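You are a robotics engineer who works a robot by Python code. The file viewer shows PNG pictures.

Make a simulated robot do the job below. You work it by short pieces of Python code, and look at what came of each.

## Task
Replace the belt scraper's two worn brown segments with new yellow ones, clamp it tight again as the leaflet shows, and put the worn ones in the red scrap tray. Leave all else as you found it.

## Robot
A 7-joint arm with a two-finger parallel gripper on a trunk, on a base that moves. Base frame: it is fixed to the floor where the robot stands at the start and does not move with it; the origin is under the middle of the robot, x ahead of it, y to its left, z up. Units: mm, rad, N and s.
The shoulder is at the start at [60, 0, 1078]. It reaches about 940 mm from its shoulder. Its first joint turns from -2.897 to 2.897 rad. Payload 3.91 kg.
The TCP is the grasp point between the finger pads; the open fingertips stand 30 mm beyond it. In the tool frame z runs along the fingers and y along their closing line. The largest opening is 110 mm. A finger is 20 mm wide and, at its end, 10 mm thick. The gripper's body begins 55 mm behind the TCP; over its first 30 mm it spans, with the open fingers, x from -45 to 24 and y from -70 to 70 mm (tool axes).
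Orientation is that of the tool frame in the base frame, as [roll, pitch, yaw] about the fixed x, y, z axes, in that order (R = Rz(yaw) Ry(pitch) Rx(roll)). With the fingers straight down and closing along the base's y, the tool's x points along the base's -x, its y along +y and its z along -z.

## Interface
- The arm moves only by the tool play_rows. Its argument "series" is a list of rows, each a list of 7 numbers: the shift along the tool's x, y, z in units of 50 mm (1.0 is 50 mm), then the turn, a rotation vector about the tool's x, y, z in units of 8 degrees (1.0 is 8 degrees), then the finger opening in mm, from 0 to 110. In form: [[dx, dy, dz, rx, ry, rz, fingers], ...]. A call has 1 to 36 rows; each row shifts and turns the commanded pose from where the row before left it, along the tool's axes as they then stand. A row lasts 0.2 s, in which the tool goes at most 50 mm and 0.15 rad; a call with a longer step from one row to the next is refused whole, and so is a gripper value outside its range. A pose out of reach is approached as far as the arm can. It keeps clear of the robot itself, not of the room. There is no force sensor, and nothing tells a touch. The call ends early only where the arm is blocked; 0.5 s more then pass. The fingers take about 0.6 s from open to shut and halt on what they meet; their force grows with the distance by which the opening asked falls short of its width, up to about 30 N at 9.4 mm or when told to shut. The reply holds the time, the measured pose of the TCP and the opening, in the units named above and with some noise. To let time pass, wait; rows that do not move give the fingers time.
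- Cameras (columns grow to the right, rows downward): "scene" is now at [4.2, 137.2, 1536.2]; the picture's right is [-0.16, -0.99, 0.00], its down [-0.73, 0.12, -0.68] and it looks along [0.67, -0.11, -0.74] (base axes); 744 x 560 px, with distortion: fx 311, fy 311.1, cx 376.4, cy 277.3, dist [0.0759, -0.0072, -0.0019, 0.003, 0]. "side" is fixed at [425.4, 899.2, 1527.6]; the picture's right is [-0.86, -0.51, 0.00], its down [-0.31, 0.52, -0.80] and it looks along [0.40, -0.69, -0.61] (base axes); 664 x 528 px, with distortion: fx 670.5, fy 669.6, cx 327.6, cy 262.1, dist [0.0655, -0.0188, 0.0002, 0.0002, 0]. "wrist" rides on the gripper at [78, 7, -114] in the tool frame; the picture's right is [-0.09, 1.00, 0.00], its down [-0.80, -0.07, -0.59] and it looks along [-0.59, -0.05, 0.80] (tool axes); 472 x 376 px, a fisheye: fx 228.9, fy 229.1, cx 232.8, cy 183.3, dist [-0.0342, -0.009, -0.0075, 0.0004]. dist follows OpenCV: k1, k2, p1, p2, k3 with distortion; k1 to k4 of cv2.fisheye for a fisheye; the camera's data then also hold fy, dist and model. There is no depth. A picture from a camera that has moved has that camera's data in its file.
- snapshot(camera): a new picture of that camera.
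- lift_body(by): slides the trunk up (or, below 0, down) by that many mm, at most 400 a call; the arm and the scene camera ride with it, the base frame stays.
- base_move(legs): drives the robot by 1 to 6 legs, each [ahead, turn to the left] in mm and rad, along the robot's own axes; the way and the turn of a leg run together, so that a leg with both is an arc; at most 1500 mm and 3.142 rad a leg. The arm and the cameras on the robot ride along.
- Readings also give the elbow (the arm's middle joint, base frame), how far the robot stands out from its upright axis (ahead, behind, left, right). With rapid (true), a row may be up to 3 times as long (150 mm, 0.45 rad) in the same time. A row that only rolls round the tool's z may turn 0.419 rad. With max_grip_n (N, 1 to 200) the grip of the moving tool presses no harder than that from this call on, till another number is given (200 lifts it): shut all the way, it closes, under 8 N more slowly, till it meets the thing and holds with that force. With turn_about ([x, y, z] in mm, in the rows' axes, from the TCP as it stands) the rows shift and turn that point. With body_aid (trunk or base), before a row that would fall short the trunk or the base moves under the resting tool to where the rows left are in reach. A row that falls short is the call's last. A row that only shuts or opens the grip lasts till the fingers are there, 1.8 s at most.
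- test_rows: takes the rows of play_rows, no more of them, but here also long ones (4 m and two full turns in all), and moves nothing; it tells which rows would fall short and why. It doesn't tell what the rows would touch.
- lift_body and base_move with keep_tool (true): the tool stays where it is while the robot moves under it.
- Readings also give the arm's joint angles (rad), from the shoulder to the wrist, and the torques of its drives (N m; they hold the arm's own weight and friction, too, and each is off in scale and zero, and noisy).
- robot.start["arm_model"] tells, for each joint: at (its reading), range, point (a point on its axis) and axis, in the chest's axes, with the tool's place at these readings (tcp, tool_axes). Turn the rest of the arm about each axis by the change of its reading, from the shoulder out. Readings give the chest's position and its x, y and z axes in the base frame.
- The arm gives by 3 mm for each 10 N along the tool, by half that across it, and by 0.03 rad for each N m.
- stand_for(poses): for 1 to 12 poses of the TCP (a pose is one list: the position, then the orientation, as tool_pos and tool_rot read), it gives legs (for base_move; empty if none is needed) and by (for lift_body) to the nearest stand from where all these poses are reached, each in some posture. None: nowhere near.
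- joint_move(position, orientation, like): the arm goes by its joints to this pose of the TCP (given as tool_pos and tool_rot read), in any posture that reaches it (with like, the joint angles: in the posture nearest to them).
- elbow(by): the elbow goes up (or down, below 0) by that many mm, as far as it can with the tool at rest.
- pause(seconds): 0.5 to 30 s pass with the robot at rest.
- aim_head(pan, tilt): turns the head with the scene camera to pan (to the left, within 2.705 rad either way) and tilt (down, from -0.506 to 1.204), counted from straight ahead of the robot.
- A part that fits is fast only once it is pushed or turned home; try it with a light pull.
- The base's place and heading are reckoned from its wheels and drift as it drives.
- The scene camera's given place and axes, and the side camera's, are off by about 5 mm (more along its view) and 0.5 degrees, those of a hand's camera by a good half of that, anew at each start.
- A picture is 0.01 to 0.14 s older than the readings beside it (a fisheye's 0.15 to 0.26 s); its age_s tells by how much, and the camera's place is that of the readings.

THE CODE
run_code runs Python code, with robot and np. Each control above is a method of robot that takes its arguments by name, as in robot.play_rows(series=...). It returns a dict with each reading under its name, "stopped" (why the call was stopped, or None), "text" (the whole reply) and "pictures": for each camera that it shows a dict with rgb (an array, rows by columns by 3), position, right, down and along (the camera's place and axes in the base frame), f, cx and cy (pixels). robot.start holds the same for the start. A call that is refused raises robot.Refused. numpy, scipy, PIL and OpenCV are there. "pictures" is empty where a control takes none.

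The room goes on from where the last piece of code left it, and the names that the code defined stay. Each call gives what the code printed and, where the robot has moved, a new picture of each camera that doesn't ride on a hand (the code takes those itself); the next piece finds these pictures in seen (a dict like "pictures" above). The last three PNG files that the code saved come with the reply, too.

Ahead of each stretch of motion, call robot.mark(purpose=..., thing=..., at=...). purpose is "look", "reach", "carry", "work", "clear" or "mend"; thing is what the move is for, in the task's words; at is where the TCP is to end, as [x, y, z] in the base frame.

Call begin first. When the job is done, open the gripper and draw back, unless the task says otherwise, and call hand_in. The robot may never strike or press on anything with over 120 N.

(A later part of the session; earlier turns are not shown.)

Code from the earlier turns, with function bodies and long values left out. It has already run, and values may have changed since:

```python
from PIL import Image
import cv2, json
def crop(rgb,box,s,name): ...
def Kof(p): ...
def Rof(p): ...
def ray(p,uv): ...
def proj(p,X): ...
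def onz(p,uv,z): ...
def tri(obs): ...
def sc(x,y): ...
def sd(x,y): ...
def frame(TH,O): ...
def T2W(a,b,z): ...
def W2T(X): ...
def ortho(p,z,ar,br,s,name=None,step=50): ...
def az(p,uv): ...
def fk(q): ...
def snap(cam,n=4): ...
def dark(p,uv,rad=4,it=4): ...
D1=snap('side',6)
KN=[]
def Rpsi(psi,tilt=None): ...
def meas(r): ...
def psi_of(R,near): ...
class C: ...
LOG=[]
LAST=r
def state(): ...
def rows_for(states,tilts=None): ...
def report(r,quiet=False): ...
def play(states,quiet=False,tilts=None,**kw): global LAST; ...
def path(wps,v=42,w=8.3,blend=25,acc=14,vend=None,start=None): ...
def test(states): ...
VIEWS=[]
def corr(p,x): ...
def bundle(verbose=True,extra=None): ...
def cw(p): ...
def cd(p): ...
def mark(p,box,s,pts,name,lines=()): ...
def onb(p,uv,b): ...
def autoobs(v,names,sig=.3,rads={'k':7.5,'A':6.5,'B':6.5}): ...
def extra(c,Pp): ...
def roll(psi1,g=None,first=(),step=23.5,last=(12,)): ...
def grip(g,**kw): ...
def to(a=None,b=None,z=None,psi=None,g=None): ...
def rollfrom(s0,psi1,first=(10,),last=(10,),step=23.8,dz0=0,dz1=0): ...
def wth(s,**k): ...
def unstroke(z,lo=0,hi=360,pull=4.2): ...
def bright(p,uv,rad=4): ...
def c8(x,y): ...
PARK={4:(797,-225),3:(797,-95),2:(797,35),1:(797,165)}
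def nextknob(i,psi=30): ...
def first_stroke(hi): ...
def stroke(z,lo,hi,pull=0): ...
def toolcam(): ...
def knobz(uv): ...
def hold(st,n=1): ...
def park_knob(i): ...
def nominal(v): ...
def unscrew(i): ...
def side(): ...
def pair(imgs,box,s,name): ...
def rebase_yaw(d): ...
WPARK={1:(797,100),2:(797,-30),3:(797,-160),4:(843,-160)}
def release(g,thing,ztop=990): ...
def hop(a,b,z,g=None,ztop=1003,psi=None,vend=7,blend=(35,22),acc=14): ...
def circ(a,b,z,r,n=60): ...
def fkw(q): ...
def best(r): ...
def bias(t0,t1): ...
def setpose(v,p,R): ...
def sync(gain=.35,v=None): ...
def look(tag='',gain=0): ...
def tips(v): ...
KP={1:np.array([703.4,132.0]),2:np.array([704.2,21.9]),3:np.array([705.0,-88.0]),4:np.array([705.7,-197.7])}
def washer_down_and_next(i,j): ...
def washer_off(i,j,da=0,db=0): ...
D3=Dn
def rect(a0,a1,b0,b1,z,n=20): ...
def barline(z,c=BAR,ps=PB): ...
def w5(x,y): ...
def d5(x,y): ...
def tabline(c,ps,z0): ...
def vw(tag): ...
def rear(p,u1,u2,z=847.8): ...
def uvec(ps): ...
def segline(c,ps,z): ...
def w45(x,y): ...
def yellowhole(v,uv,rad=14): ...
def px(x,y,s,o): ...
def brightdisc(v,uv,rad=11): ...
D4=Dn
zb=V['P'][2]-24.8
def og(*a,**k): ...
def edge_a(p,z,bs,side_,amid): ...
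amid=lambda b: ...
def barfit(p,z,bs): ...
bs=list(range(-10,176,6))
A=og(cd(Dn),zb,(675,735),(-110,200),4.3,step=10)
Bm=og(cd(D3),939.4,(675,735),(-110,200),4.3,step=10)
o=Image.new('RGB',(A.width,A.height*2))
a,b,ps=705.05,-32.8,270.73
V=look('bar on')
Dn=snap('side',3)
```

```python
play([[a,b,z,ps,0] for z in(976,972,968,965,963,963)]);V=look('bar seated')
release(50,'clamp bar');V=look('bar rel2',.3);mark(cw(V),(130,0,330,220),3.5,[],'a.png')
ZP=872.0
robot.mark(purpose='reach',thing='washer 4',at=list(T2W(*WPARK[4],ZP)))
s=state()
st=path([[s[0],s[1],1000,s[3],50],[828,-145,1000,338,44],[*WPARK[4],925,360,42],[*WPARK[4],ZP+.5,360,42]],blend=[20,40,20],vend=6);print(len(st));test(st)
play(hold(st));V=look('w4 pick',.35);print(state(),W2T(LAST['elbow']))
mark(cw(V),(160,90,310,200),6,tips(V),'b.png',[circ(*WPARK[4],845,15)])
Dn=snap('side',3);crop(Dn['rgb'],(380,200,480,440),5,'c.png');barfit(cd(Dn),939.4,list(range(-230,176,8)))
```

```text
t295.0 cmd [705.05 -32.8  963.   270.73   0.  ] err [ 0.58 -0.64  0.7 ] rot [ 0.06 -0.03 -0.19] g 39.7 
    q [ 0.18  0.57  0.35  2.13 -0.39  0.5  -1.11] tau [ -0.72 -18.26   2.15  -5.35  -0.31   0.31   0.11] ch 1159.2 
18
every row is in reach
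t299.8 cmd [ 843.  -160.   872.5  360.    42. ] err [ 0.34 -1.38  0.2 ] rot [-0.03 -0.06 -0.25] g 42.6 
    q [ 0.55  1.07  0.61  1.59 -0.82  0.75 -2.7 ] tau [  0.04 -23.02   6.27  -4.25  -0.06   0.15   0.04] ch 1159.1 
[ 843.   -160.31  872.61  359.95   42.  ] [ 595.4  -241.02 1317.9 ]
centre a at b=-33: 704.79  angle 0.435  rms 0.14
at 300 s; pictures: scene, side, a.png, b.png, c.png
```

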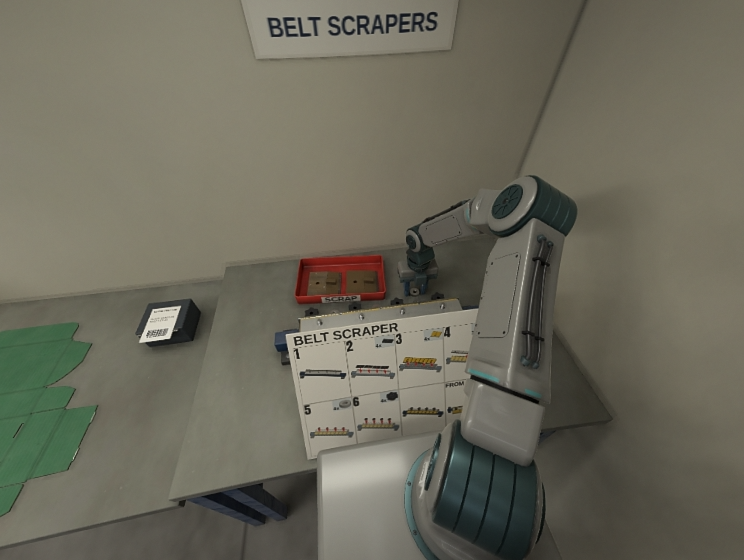

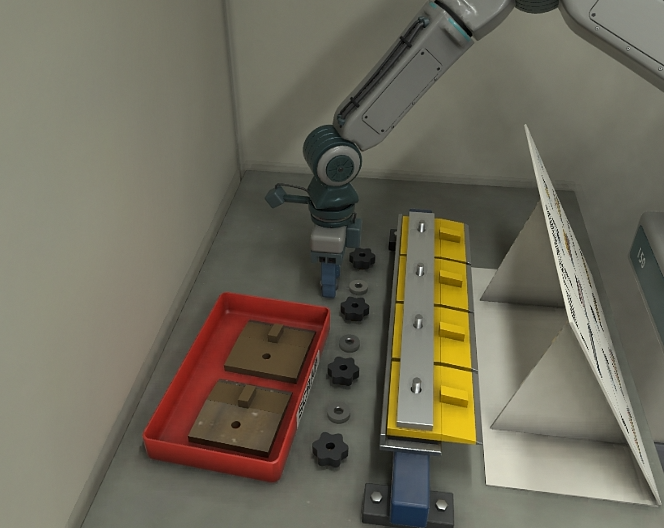

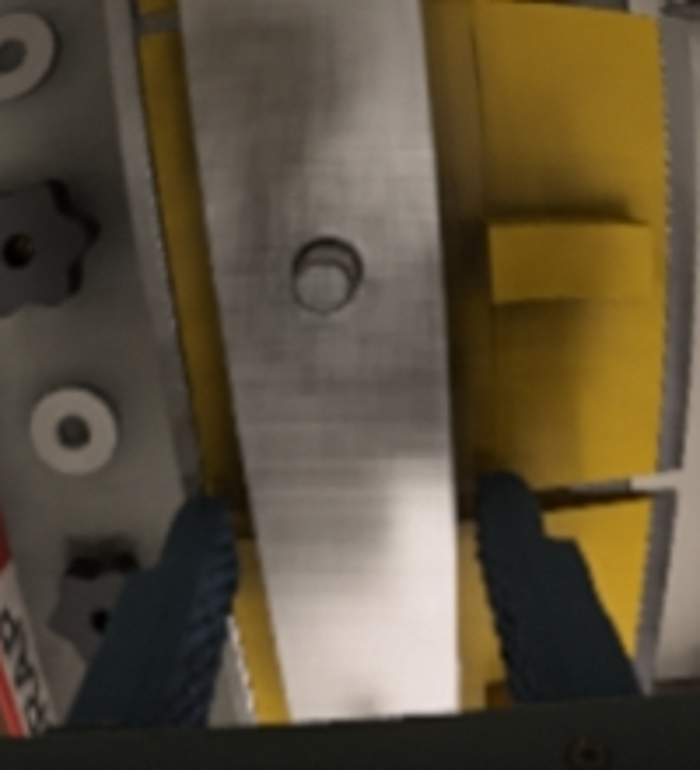

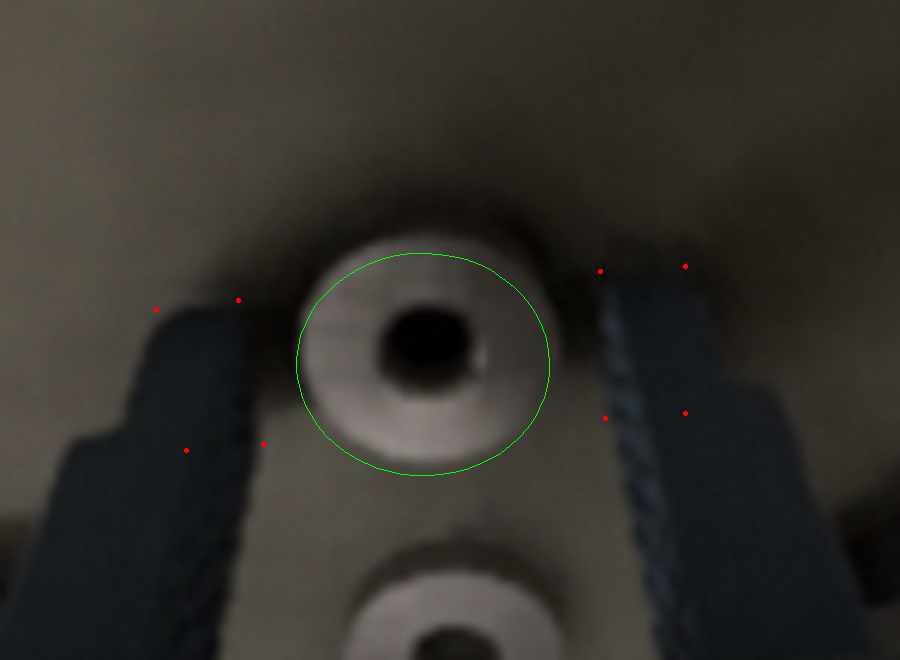

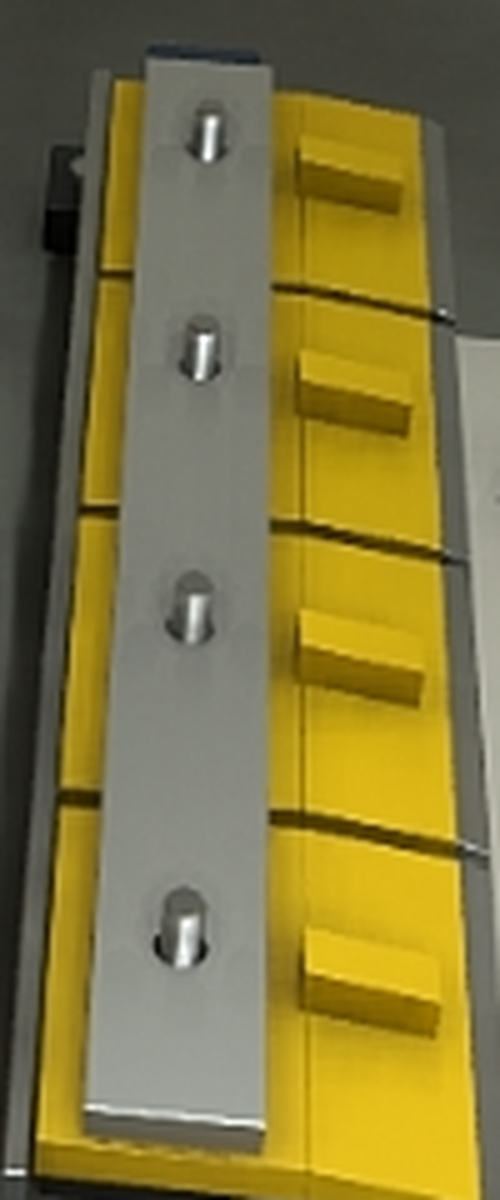

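```python
pair([D3['rgb'],Dn['rgb']],(305,245,355,305),12,'a.png')
def greyhole(v,uv,rad=11):
    q=dict(v);g=np.asarray(v['rgb'],float).mean(2);q['rgb']=np.dstack([g,g,g*0]);return yellowhole(q,uv,rad)
for t in('w1 over','w1 parked','w2 parked','w3 parked','w4 parked','w4 pick'):
    v=vw(t);print(t,greyhole(v,(231,150),12),v['st'])
def shift(A,B,box):
    a=np.asarray(A['rgb'],np.float32).mean(2);b=np.asarray(B['rgb'],np.float32).mean(2);x0,y0,x1,y1=box
    up=lambda m:cv2.resize(m,None,fx=8,fy=8,interpolation=cv2.INTER_CUBIC)
    r=cv2.matchTemplate(up(b[y0-5:y1+5,x0-5:x1+5]),up(a[y0:y1,x0:x1]),cv2.TM_CCOEFF_NORMED);_,mx,_,l=cv2.minMaxLoc(r);return (np.array(l)-40)/8,mx
print(shift(D3,Dn,(316,278,336,302)),shift(D3,Dn,(313,228,345,265)))
```

```text
w1 over (array([230.98, 151.71]), (14.882563591003418, 16.824806213378906)) [797.01  99.59 873.46 359.91   0.  ]
w1 parked (array([230.8 , 153.09]), (13.509940147399902, 17.682832717895508)) [797.14  99.27 870.64 359.87  42.  ]
w2 parked (array([230.51, 152.59]), (14.845953941345215, 18.16636848449707)) [796.99 -30.15 871.42 360.03  42.  ]
w3 parked (array([230.63, 151.13]), (13.714800834655762, 17.972156524658203)) [ 796.95 -159.97  872.02  359.98   42.  ]
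w4 parked (array([230.  , 151.25]), (15.354283332824707, 16.356292724609375)) [ 843.19 -160.33  871.86  359.99   42.  ]
w4 pick (array([230.5, 148.2]), (15.227055549621582, 16.241483688354492)) [ 843.   -160.31  872.61  359.95   42.  ]
(array([0.62, 0.12]), 0.9556915163993835) (array([0.75, 0.  ]), 0.9930859804153442)
at 300 s; pictures: a.png
```

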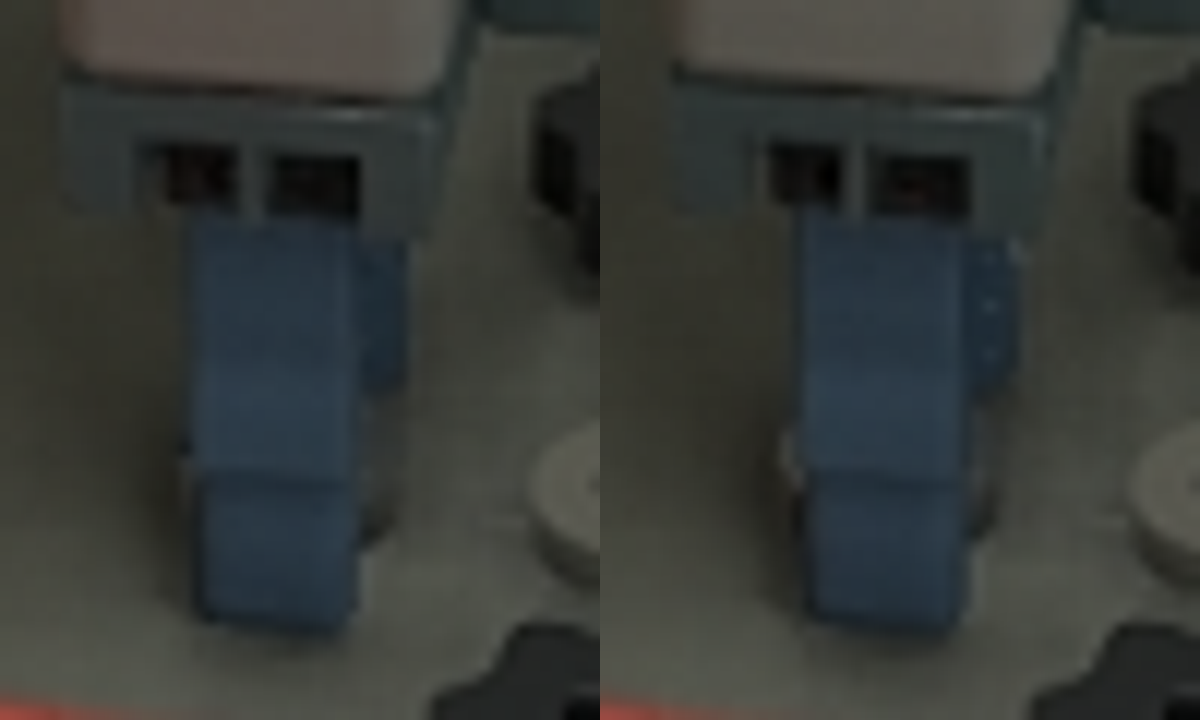

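```python
WZ={}
def washer_fetch(i,da,db,z):
    s=state();s1=to(s[0]+da,s[1]+db,z,360,39);play([s1,s1,wth(s1,g=0)],quiet=True);assert 27<LAST['gripper_width']<31
    Vg=look('w%d regrip'%i);print('in hand',greyhole(Vg,(231,151),12),LAST['gripper_width'])
    robot.mark(purpose='carry',thing='washer %d'%i,at=list(T2W(*KP[i],972)))
    s=state();st=path([[s[0],s[1],1003,360,0],[*KP[i],1005,360,0],[*KP[i],991,360,0]],blend=[35,12],acc=11,vend=6)
    play(hold(st));V=look('w%d hover'%i,.35);h=greyhole(Vg,(231,151),12)[0]
    print(state(),'hole',W2T(onz(cw(V),h,V['P'][2]-27.0)),'stud model',KP[i])
    a=mark(cw(V),(190,110,270,185),8,[],None,[circ(*KP[i],953,4.3)]);a2=mark(cw(V),(190,110,270,185),8,[],None)
    o=Image.new('RGB',(1290,600));o.paste(a,(0,0));o.paste(a2,(650,0));o.save('a.png')
    Dn=snap('side',3);u=proj(cd(Dn),T2W(*KP[i],955)).astype(int);mark(cd(Dn),(u[0]-35,u[1]-40,u[0]+35,u[1]+30),10,[],'b.png')
    return V
V=washer_fetch(4,1.3,-.2,871.4)
```

```text
in hand (array([229.95, 151.  ]), (15.752800941467285, 16.0217227935791)) 29.1
t303.8 cmd [ 705.7 -197.7  991.   360.     0. ] err [ 0.11 -0.02 -0.2 ] rot [-0.03 -0.06 -0.25] g 29.1 
    q [ 0.89  0.64  0.76  2.08 -0.7   0.69 -2.79] tau [ -0.49 -16.33   5.11  -4.81  -0.05   0.22  -0.03] ch 1159.2 
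[ 705.66 -197.76  991.07  359.92    0.  ] hole [ 706.02 -197.42  964.07] stud model [ 705.7 -197.7]
at 304 s; pictures: scene, side, a.png, b.png
```

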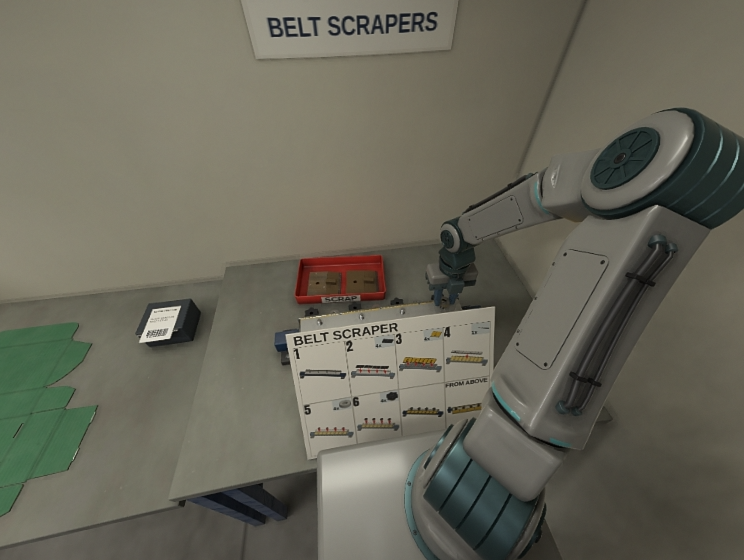

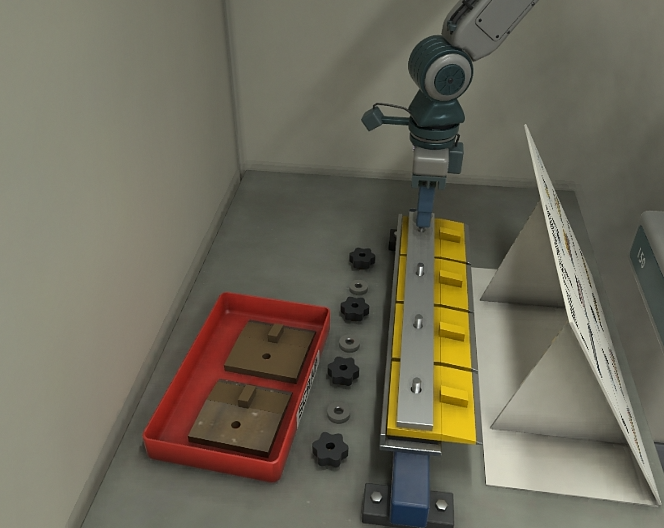

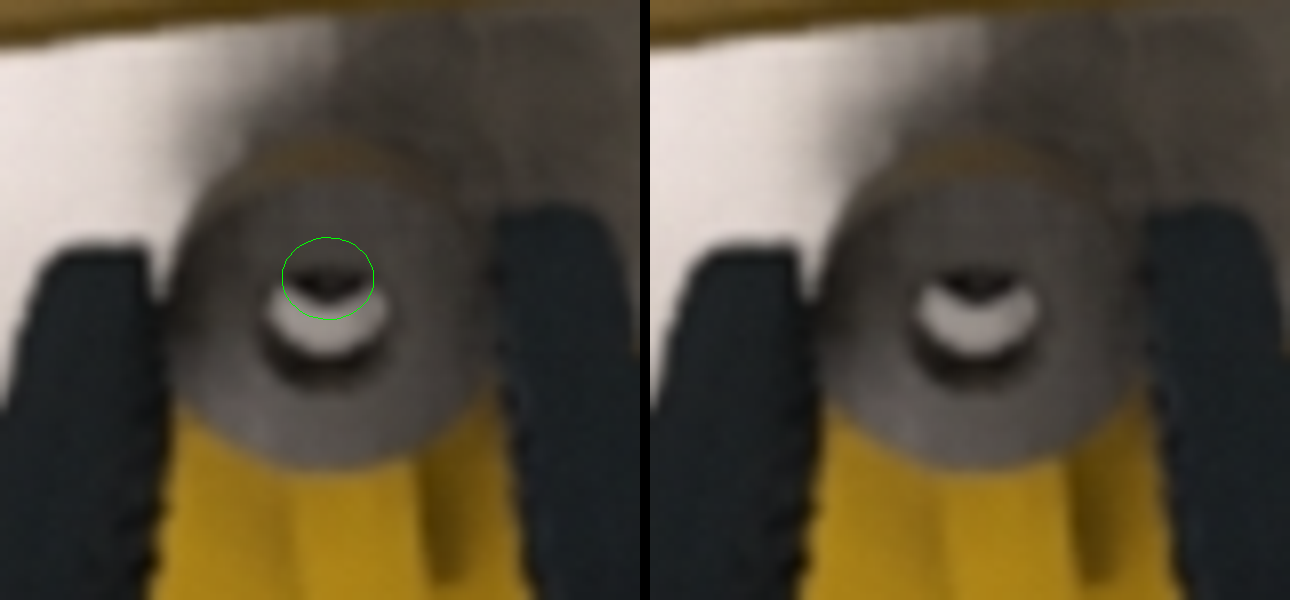

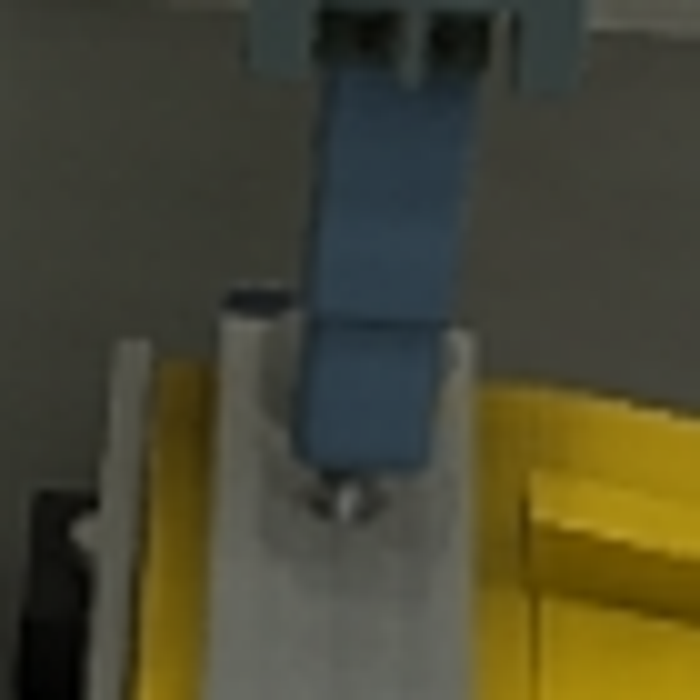

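```python
def washer_on(i,da,db):
    s=state();a,b=s[0]+da,s[1]+db;h0=greyhole(vw('w%d regrip'%i),(231,151),12)[0]
    play([[a,b,z,360,0] for z in(988.5,986,983.5,981,979,979)]);V=look('w%d on'%i)
    A=mark(cw(V),(190,110,270,185),7,[],None);A.save('a.png');print(h0,greyhole(V,(231,151),12))
    return a,b
ab=washer_on(4,.7,0)
```

```text
t305.2 cmd [ 706.36 -197.76  979.    360.      0.  ] err [-1.24 -1.63 -0.1 ] rot [-0.03 -0.06 -0.25] g 29.1 
    q [ 0.86  0.66  0.73  2.08 -0.73  0.67 -2.77] tau [ -0.53 -15.94   4.77  -4.5   -0.25   0.08   0.08] ch 1159.1 
[229.95 151.  ] (array([230.18, 150.8 ]), (16.293073654174805, 17.84428596496582))
at 305 s; pictures: scene, side, a.png
```

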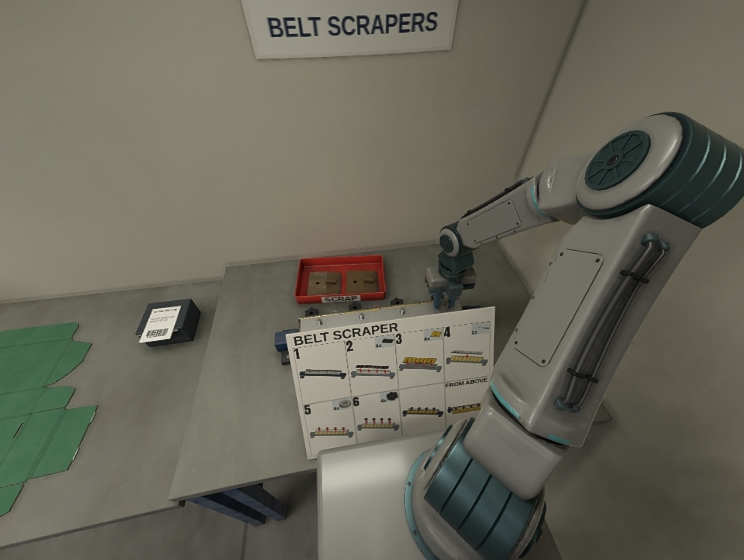

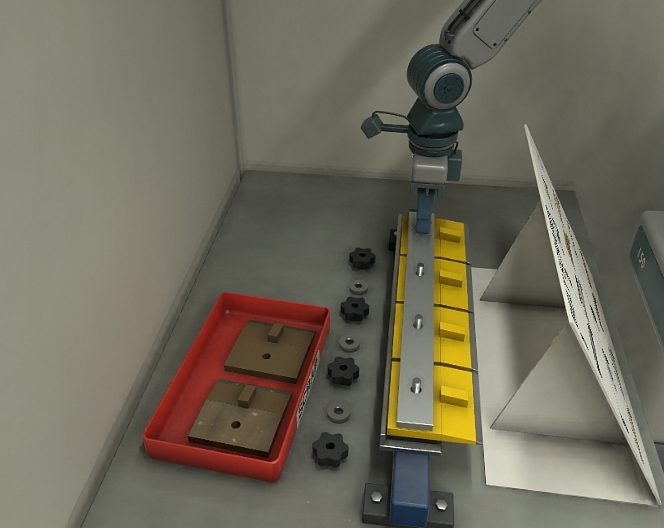

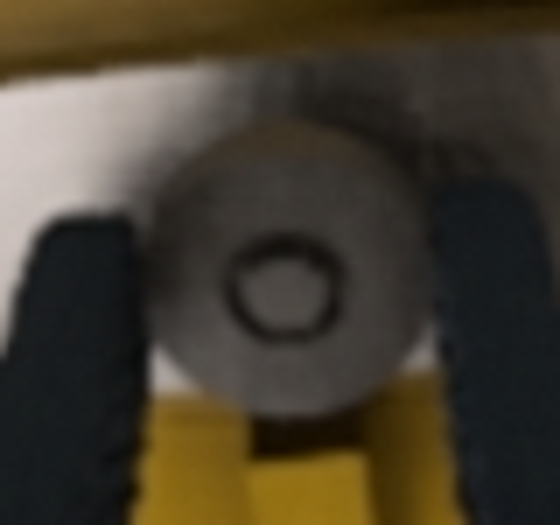

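```python
def washer_seat(i,ab):
    play([[*ab,z,360,0] for z in(975.5,972.8,971.7)],quiet=True);release(42,'washer %d'%i);V=look('w%d seated'%i,.3)
    mark(cw(V),(160,90,310,200),4,[],'c.png')
def washer_goto(j,off=(1.0,0)):
    robot.mark(purpose='reach',thing='washer %d'%j,at=list(T2W(*WPARK[j],ZP)))
    play(hold(hop(WPARK[j][0]+off[0],WPARK[j][1]+off[1],872.2,g=42,ztop=1000,psi=360,blend=(18,35),vend=6)));V=look('w%d pick'%j,.35)
    h=greyhole(V,(231,151),12)[0];X=W2T(onz(cw(V),h,V['P'][2]-27.6));s=state();print('pick',h,X,s)
    return X[0]-s[0],X[1]-s[1]
washer_seat(4,ab)
da,db=washer_goto(3);assert abs(da)<3 and abs(db)<3
V=washer_fetch(3,da,db,871.6)
```

```text
t309.2 cmd [ 798.  -160.   872.2  360.    42. ] err [-1.65 -0.56  0.1 ] rot [-0.09 -0.11  0.03] g 42.3 
    q [ 0.58  0.99  0.57  1.76 -0.85  0.65 -2.64] tau [ -0.31 -21.3    5.54  -3.79  -0.25   0.1    0.01] ch 1159.2 
pick [229.94 152.25] [ 796.97 -159.73  844.79] [ 797.93 -160.19  872.39  359.99   42.  ]
in hand (array([230.24, 152.33]), (14.781590461730957, 17.15118408203125)) 28.9
t313.0 cmd [705. -88. 991. 360.   0.] err [ 0.85  0.42 -0.4 ] rot [-0.09 -0.11 -0.03] g 28.9 
    q [ 0.64  0.61  0.75  2.14 -0.7   0.66 -2.53] tau [ -0.88 -14.91   4.42  -4.78  -0.23   0.23   0.02] ch 1159.1 
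[704.97 -87.81 990.8  359.99   0.  ] hole [704.24 -87.58 963.8 ] stud model [705. -88.]
at 313 s; pictures: scene, side, c.png, a.png, b.png
```

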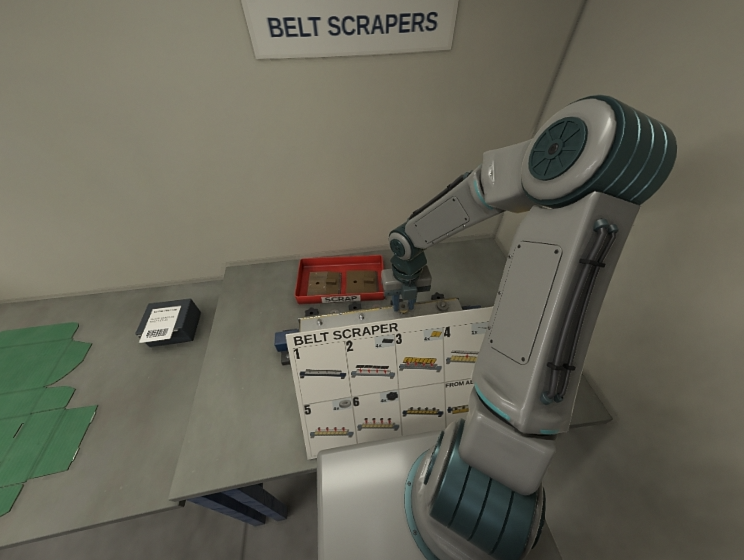

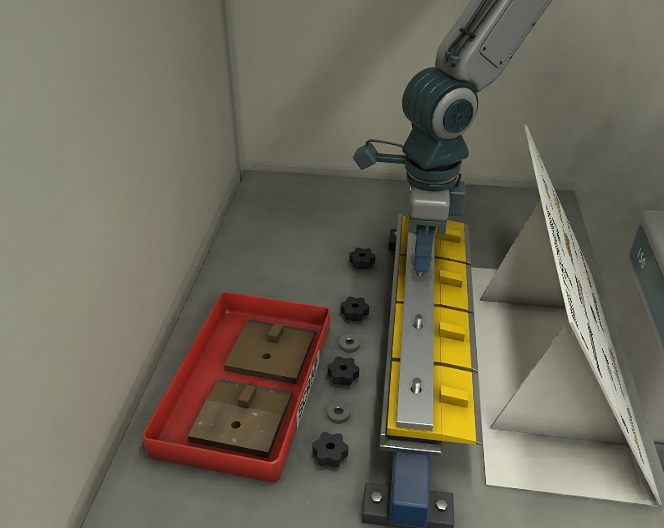

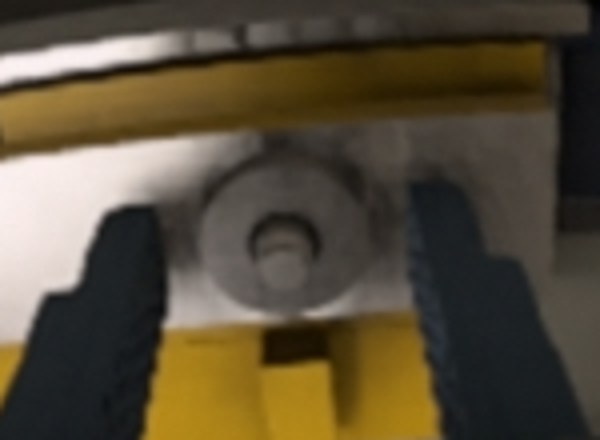

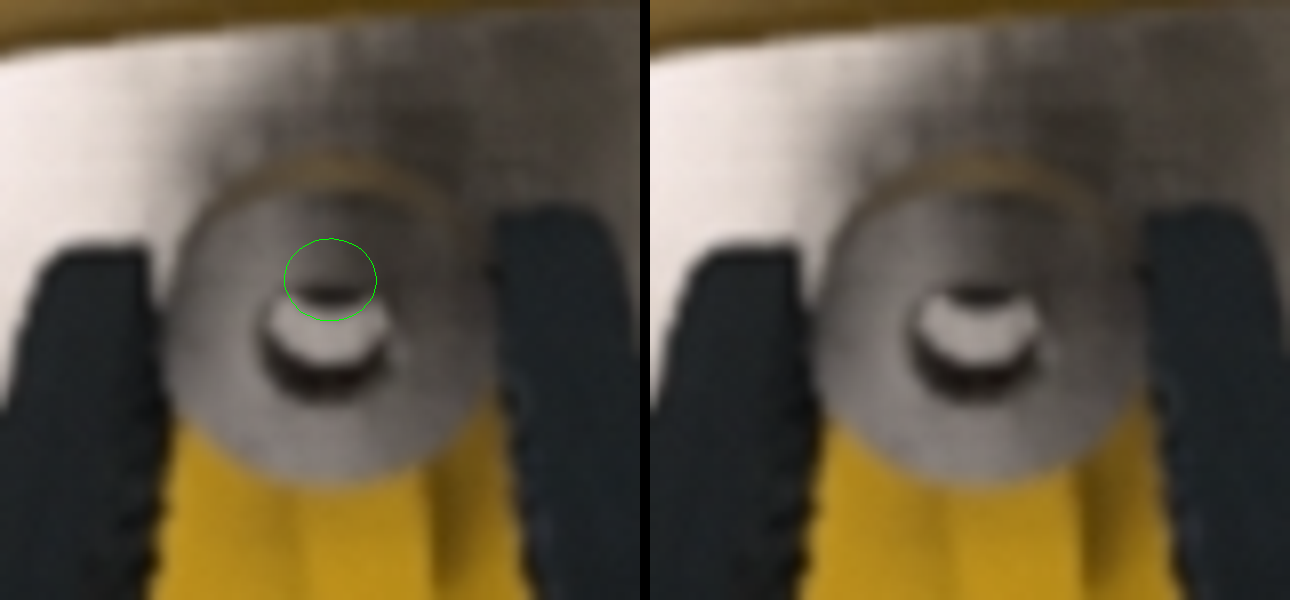

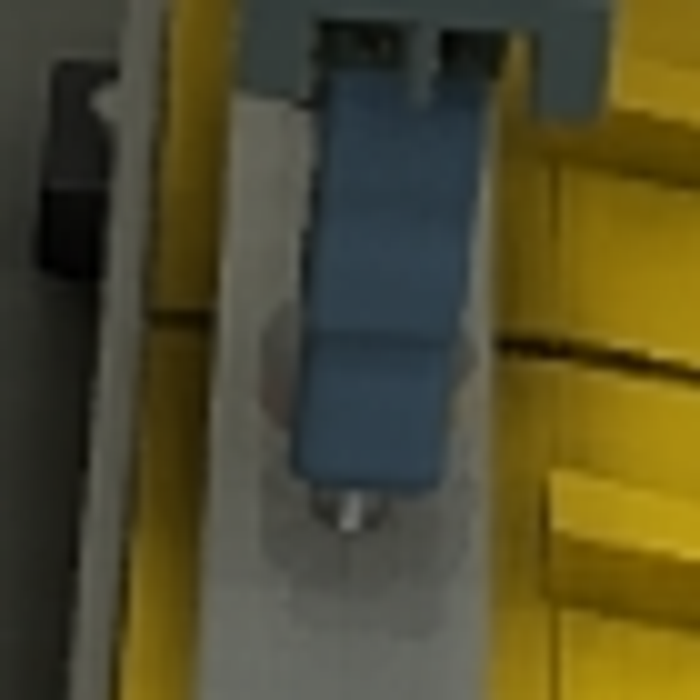

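```python
ab=washer_on(3,1.5,-.2)
```

```text
t314.3 cmd [706.47 -88.01 979.   360.     0.  ] err [-1.03 -0.27  0.  ] rot [-0.09 -0.11 -0.03] g 28.9 
    q [ 0.62  0.63  0.73  2.13 -0.73  0.64 -2.51] tau [ -0.51 -15.51   4.51  -4.41  -0.23   0.05   0.03] ch 1159.1 
[230.24 152.33] (array([230.32, 152.24]), (15.43152141571045, 17.935604095458984))
at 314 s; pictures: scene, side, a.png
```

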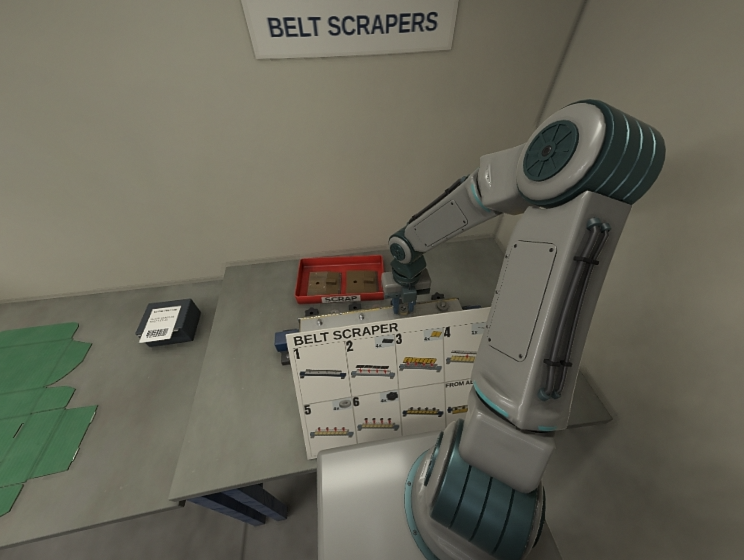

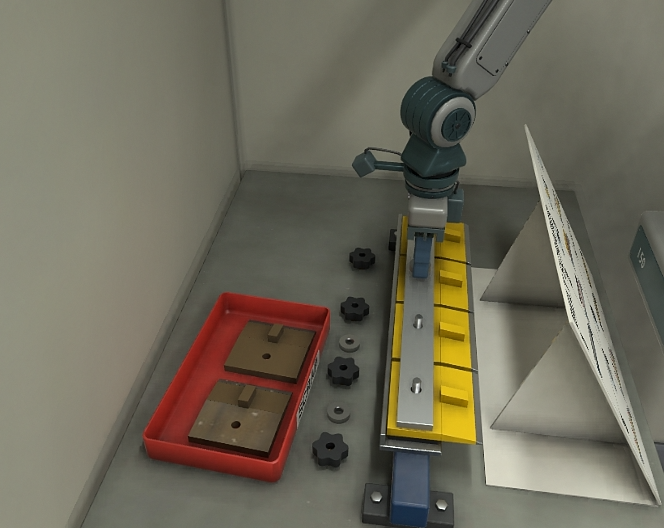

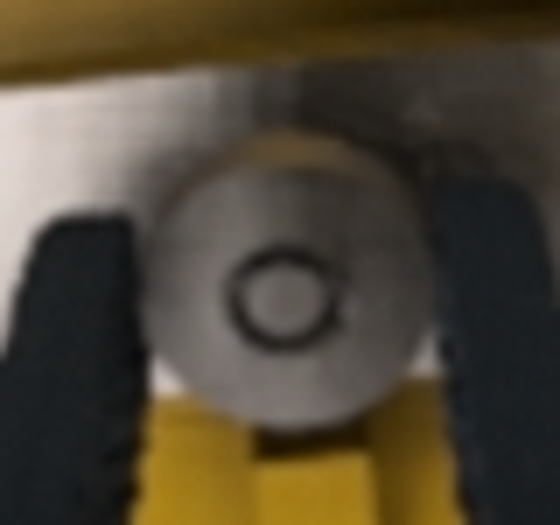

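```python
washer_seat(3,ab)
da,db=washer_goto(2,(0.3,0));assert abs(da)<3 and abs(db)<3
V=washer_fetch(2,da,db,871.6)
```

```text
t318.4 cmd [797.3 -30.  872.2 360.   42. ] err [ 0.16  0.15 -1.3 ] rot [-0.09 -0.11 -0.03] g 42.0 
    q [ 0.32  0.99  0.57  1.78 -0.85  0.64 -2.38] tau [ -0.62 -21.49   4.97  -3.88  -0.24   0.09   0.08] ch 1159.1 
pick [231.71 153.07] [795.55 -30.71 844.23] [797.31 -29.97 871.83 360.    42.  ]
in hand (array([230.08, 150.52]), (15.455391883850098, 17.49761390686035)) 29.1
t321.9 cmd [704.2  21.9 991.  360.    0. ] err [ 0.61  1.76 -0.1 ] rot [-0.09 -0.11  0.03] g 29.1 
    q [ 0.36  0.63  0.75  2.09 -0.69  0.68 -2.28] tau [ -0.6  -16.36   4.69  -4.36  -0.26   0.07   0.04] ch 1159.1 
[704.19  22.43 990.86 360.01   0.  ] hole [704.92  22.63 963.86] stud model [704.2  21.9]
at 322 s; pictures: scene, side, c.png, a.png, b.png
```

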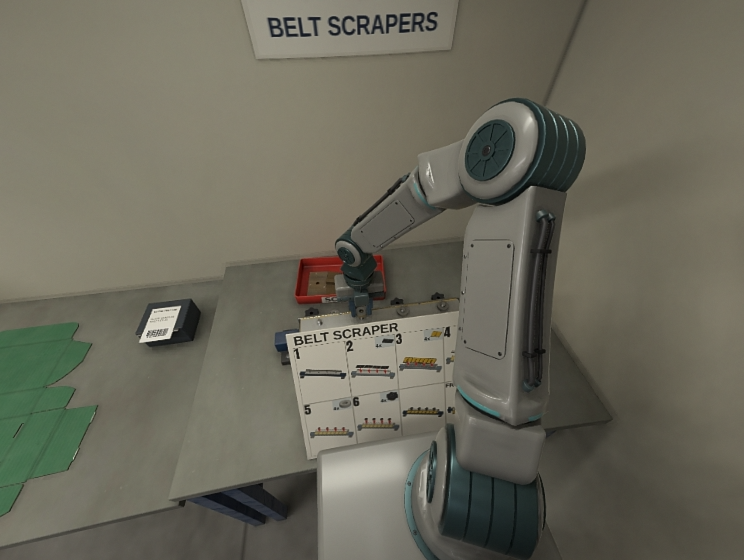

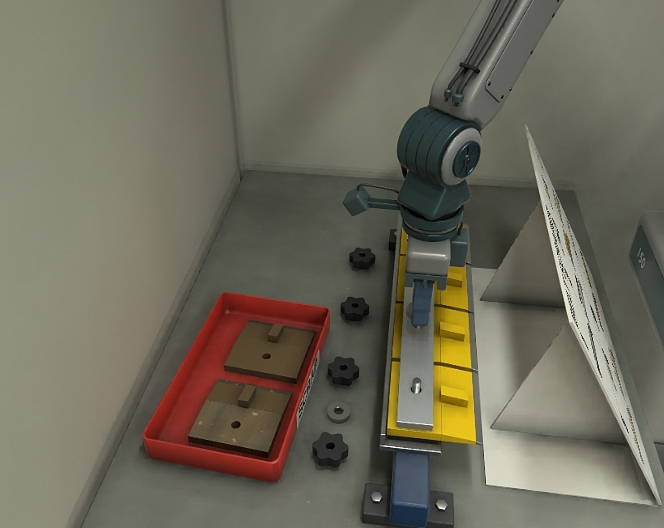

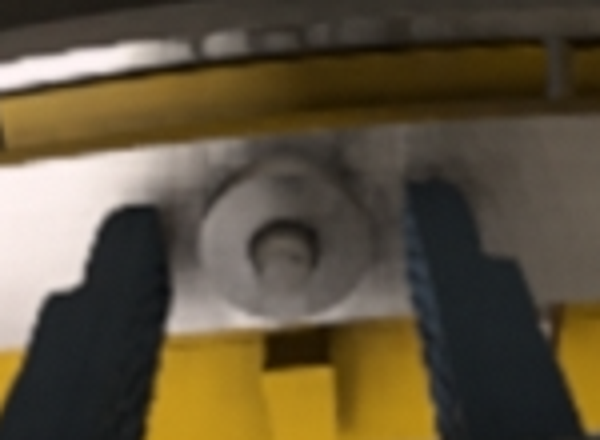

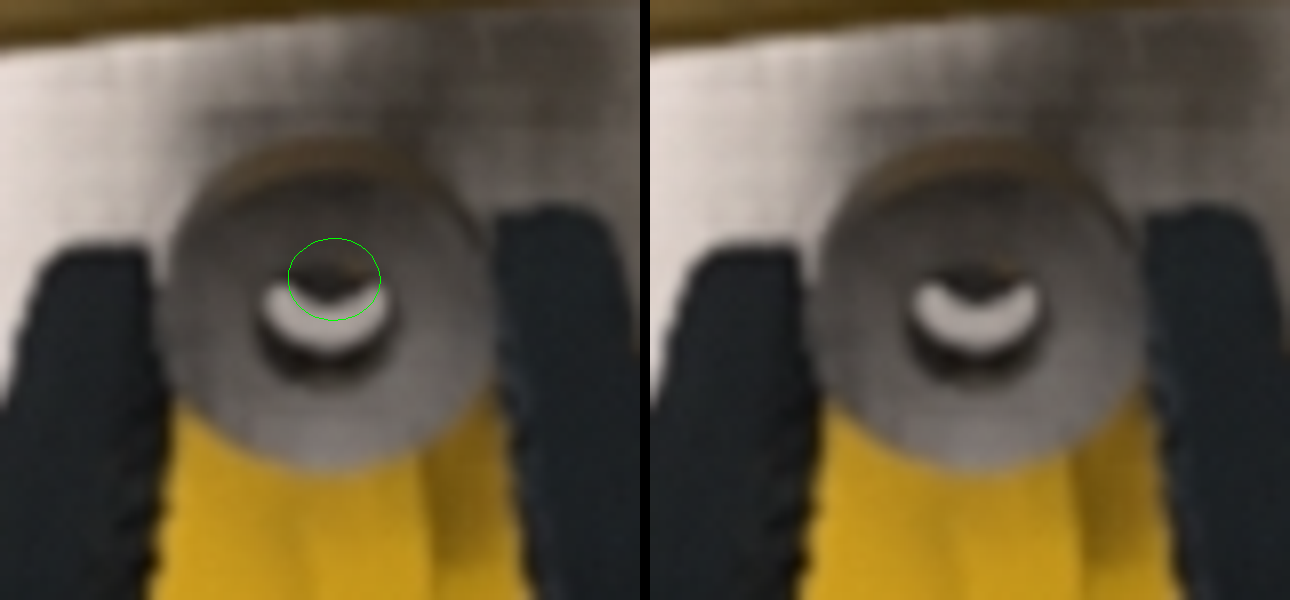

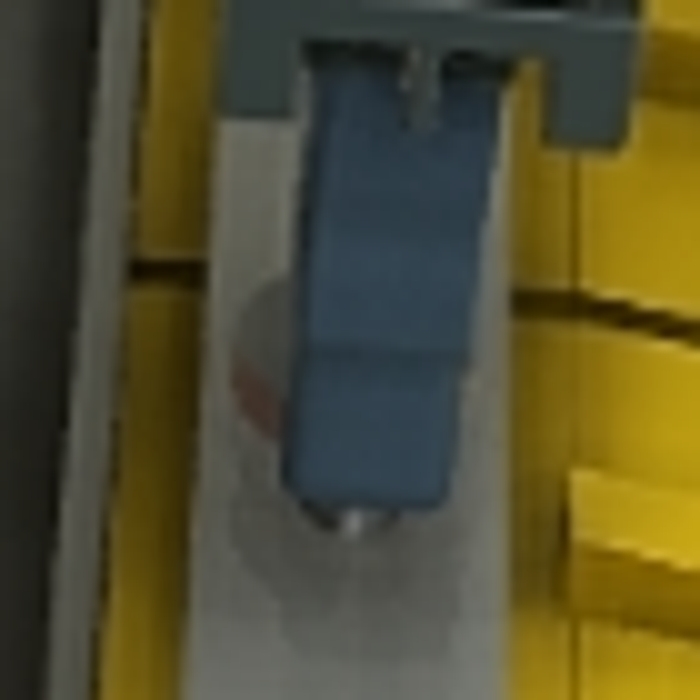

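```python
ab=washer_on(2,.1,-.1);A=Image.open('a.png');A.load()
assert LOG[-1]['e'][2]<1.8 and abs(greyhole(VIEWS[-1],(231,151),12)[0][1]-150.5)<1.2
washer_seat(2,ab)
da,db=washer_goto(1,(-.3,-.7));assert abs(da)<3 and abs(db)<3
V=washer_fetch(1,da,db,871.6);print(W2T(LAST['elbow']))
```

```text
t323.4 cmd [704.29  22.33 979.   360.     0.  ] err [-1.12 -0.04  0.  ] rot [0.02 0.   0.03] g 29.1 
    q [ 0.35  0.65  0.73  2.1  -0.72  0.66 -2.27] tau [ -1.   -16.03   4.03  -5.8   -0.57  -0.17   0.14] ch 1159.1 
[230.08 150.52] (array([230.2 , 150.43]), (16.237159729003906, 17.520238876342773))
t327.3 cmd [796.7  99.3 872.2 360.   42. ] err [-1.52  0.15  0.2 ] rot [-0.03  0.11 -0.14] g 42.2 
    q [ 0.07  1.03  0.58  1.67 -0.82  0.7  -2.2 ] tau [ -0.41 -22.14   5.44  -3.81  -0.26   0.09   0.09] ch 1159.1 
pick [231.47 148.8 ] [797.9   98.37 844.58] [796.25  99.24 872.18 359.98  42.  ]
in hand (array([230.73, 154.21]), (14.597078323364258, 17.331893920898438)) 29.1
t331.1 cmd [703.4 132.  991.  360.    0. ] err [-0.9  -1.23 -0.4 ] rot [ 0.09 -0.11  0.03] g 29.1 
    q [ 0.1   0.69  0.73  1.96 -0.69  0.75 -2.09] tau [ -1.29 -16.69   4.92  -4.77  -0.27   0.06   0.08] ch 1159.2 
[703.28 131.67 990.86 359.99   0.  ] hole [701.   131.71 963.86] stud model [703.4 132. ]
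[ 553.4   -81.96 1432.2 ]
at 331 s; pictures: scene, side, c.png, a.png, b.png
```

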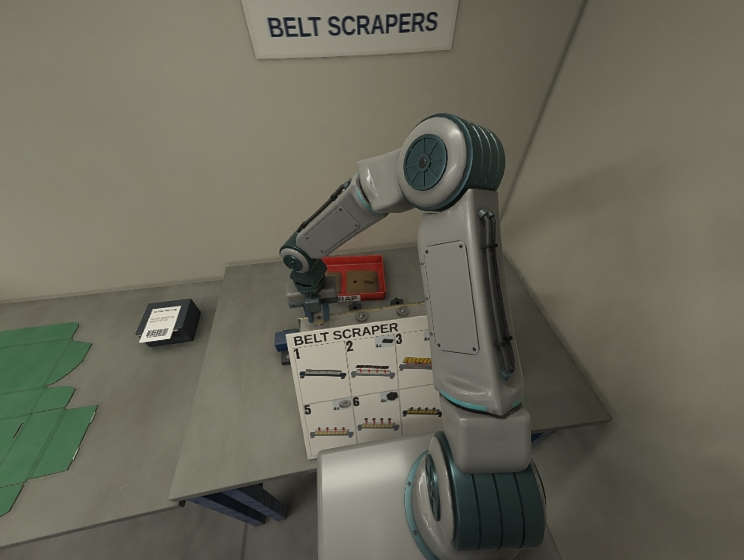

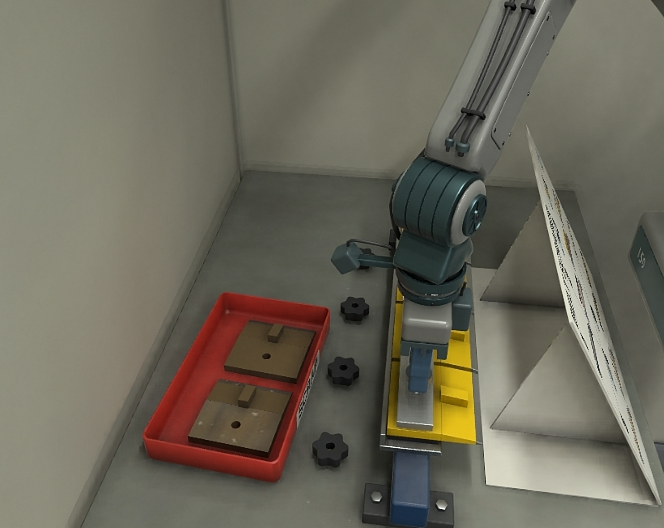

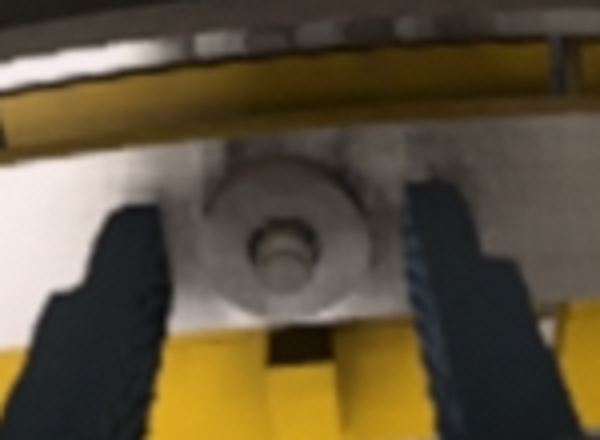

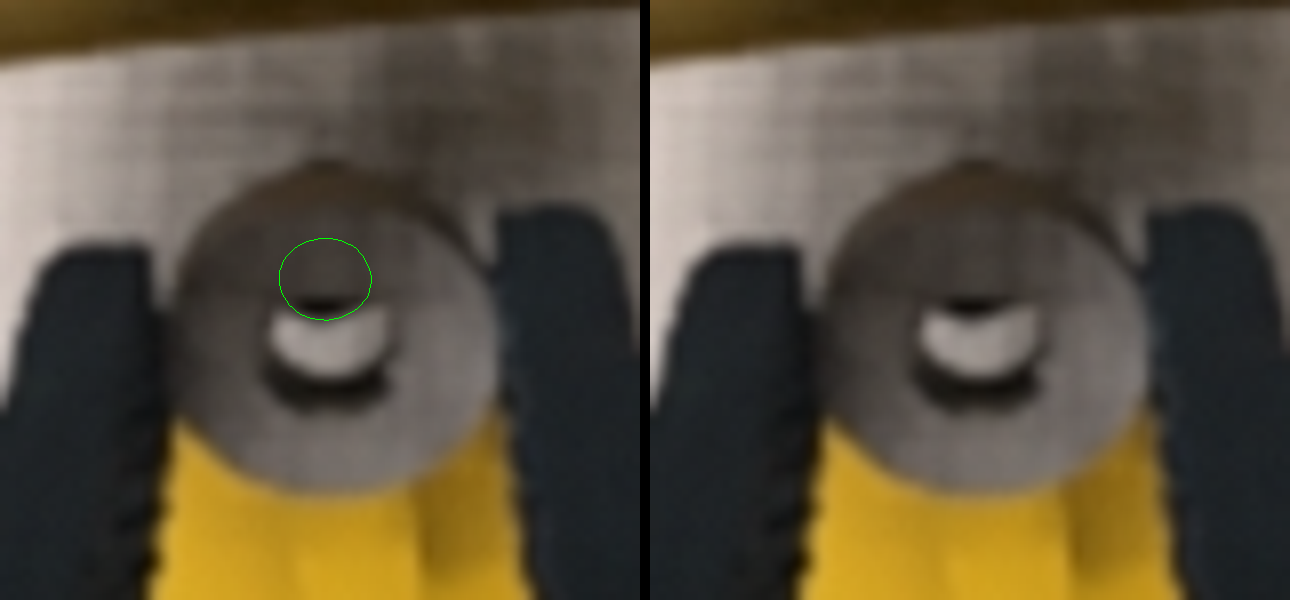

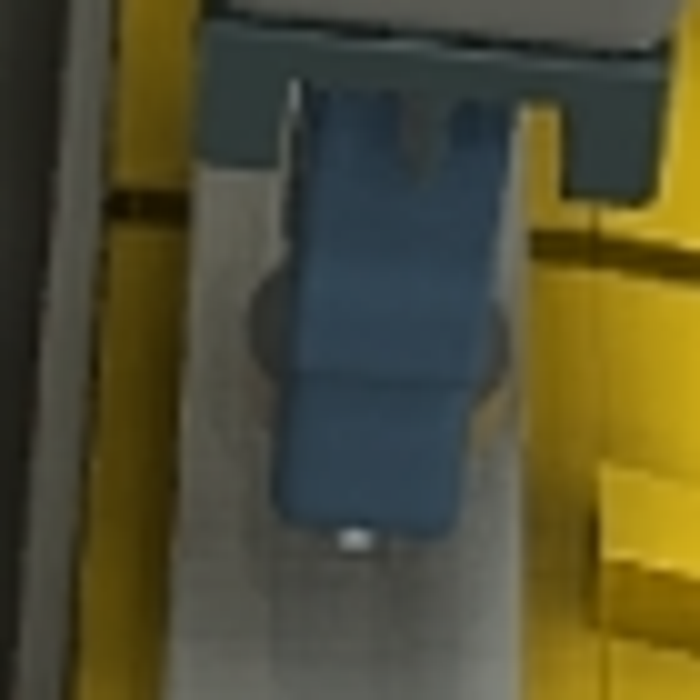

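```python
u=proj(cd(D1),T2W(*KP[1],955)).astype(int)
wa=[W2T(onz(cd(D1),(u[0]-35+x/10-.5,u[1]-40+y/10-.5),964)) for x,y in((249,318),(511,345))];print(wa,(wa[0]+wa[1])/2)
da=(1.5+(703.3-(wa[0][0]+wa[1][0])/2))/2;print(da);assert .5<da<2.5
ab=washer_on(1,da,.5)
```

```text
[array([717.24, 128.48, 964.  ]), array([687.49, 128.39, 964.  ])] [702.36 128.44 964.  ]
1.2186246820810425
t332.4 cmd [704.5  132.17 979.   360.     0.  ] err [-0.28  0.92 -0.9 ] rot [ 0.09 -0.11 -0.08] g 29.1 
    q [ 0.08  0.72  0.71  1.96 -0.71  0.73 -2.07] tau [ -0.77 -17.44   4.92  -4.9   -0.26   0.05   0.09] ch 1159.1 
[230.73 154.21] (array([230.32, 153.85]), (14.823777198791504, 17.161815643310547))
at 332 s; pictures: scene, side, a.png
```

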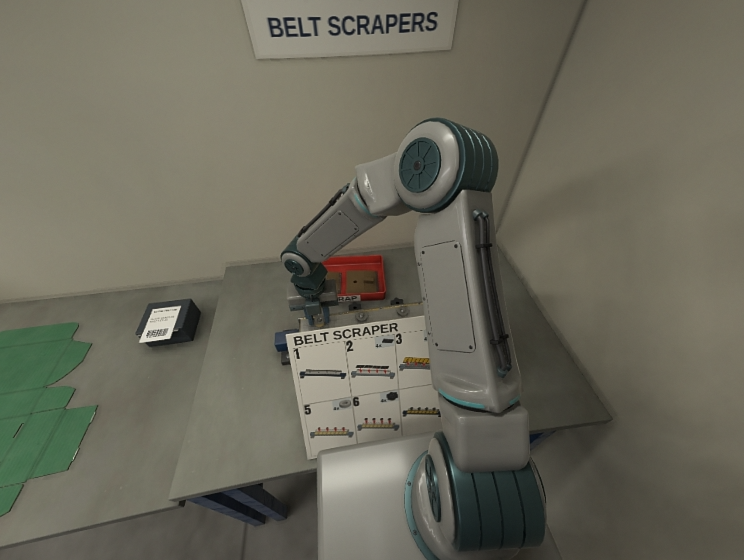

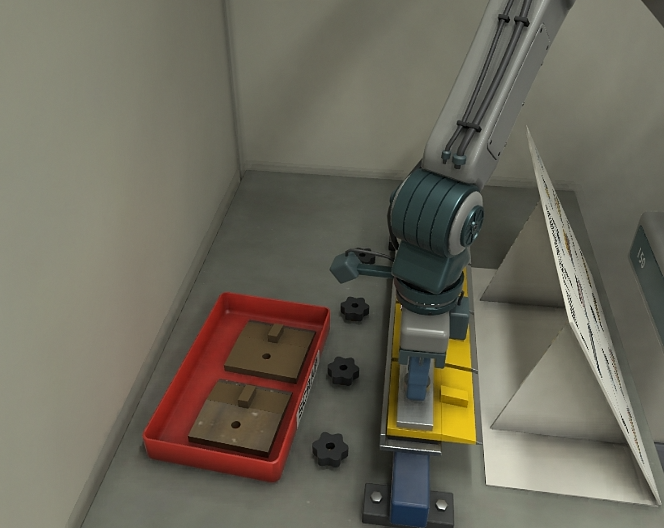

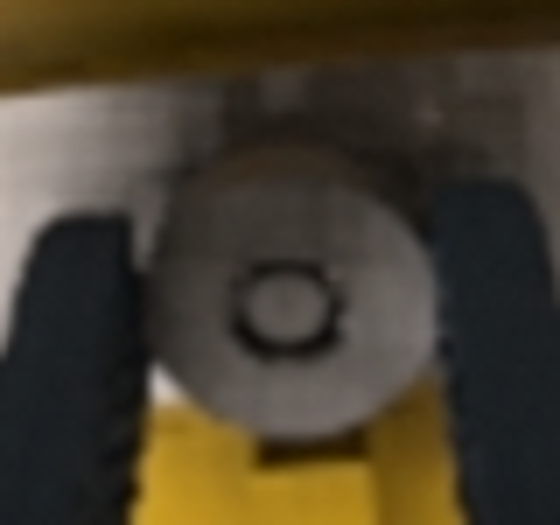

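```python
washer_seat(1,ab)
Dn=snap('side',3);KPK={}
for i in(1,2,3,4):
    u=proj(cd(Dn),T2W(*PARK[i],860));uu=dark(seen['side'] if i==1 else Dn,u,5) if i!=4 else dark(D4,u,4.5)
    KPK[i]=W2T(onz(cd(Dn),dark(D4,u,5 if i<3 else 4.5),860))[:2];print(i,KPK[i])
def knob_goto(i,st=None,**kw):
    robot.mark(purpose='reach',thing='star knob %d'%i,at=list(T2W(*KPK[i],872.5)))
    if st is None: st=hop(*KPK[i],872.5,g=56,ztop=1000,psi=360,blend=(18,35),vend=6)
    play(hold(st),**kw);V=look('k%d pick'%i,.35)
    h=dark(V,(230,162),9);X=W2T(onz(cw(V),h,V['P'][2]-12.5));s=state();print('pick',h,X,s)
    mark(cw(V),(160,100,310,210),5,[],'a.png');return X[0]-s[0],X[1]-s[1]
d=knob_goto(1);print(d,W2T(LAST['elbow']))
```

```text
1 [798.99 165.52]
2 [798.52  35.41]
3 [796.69 -94.65]
4 [ 797.88 -223.46]
t336.5 cmd [798.99 165.52 872.5  360.    56.  ] err [-1.24  0.23  1.2 ] rot [ 0.09 -0.11 -0.08] g 55.5 
    q [-0.05  1.07  0.59  1.55 -0.79  0.76 -2.14] tau [ -0.84 -22.96   5.92  -4.71  -0.25   0.13   0.05] ch 1159.2 
pick [230.12 160.87] [799.76 165.55 860.18] [798.95 165.48 872.68 359.97  56.  ]
(np.float64(0.8113952665595434), np.float64(0.06713714114741265)) [ 633.87  -41.91 1311.  ]
at 337 s; pictures: scene, side, c.png, a.png
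```

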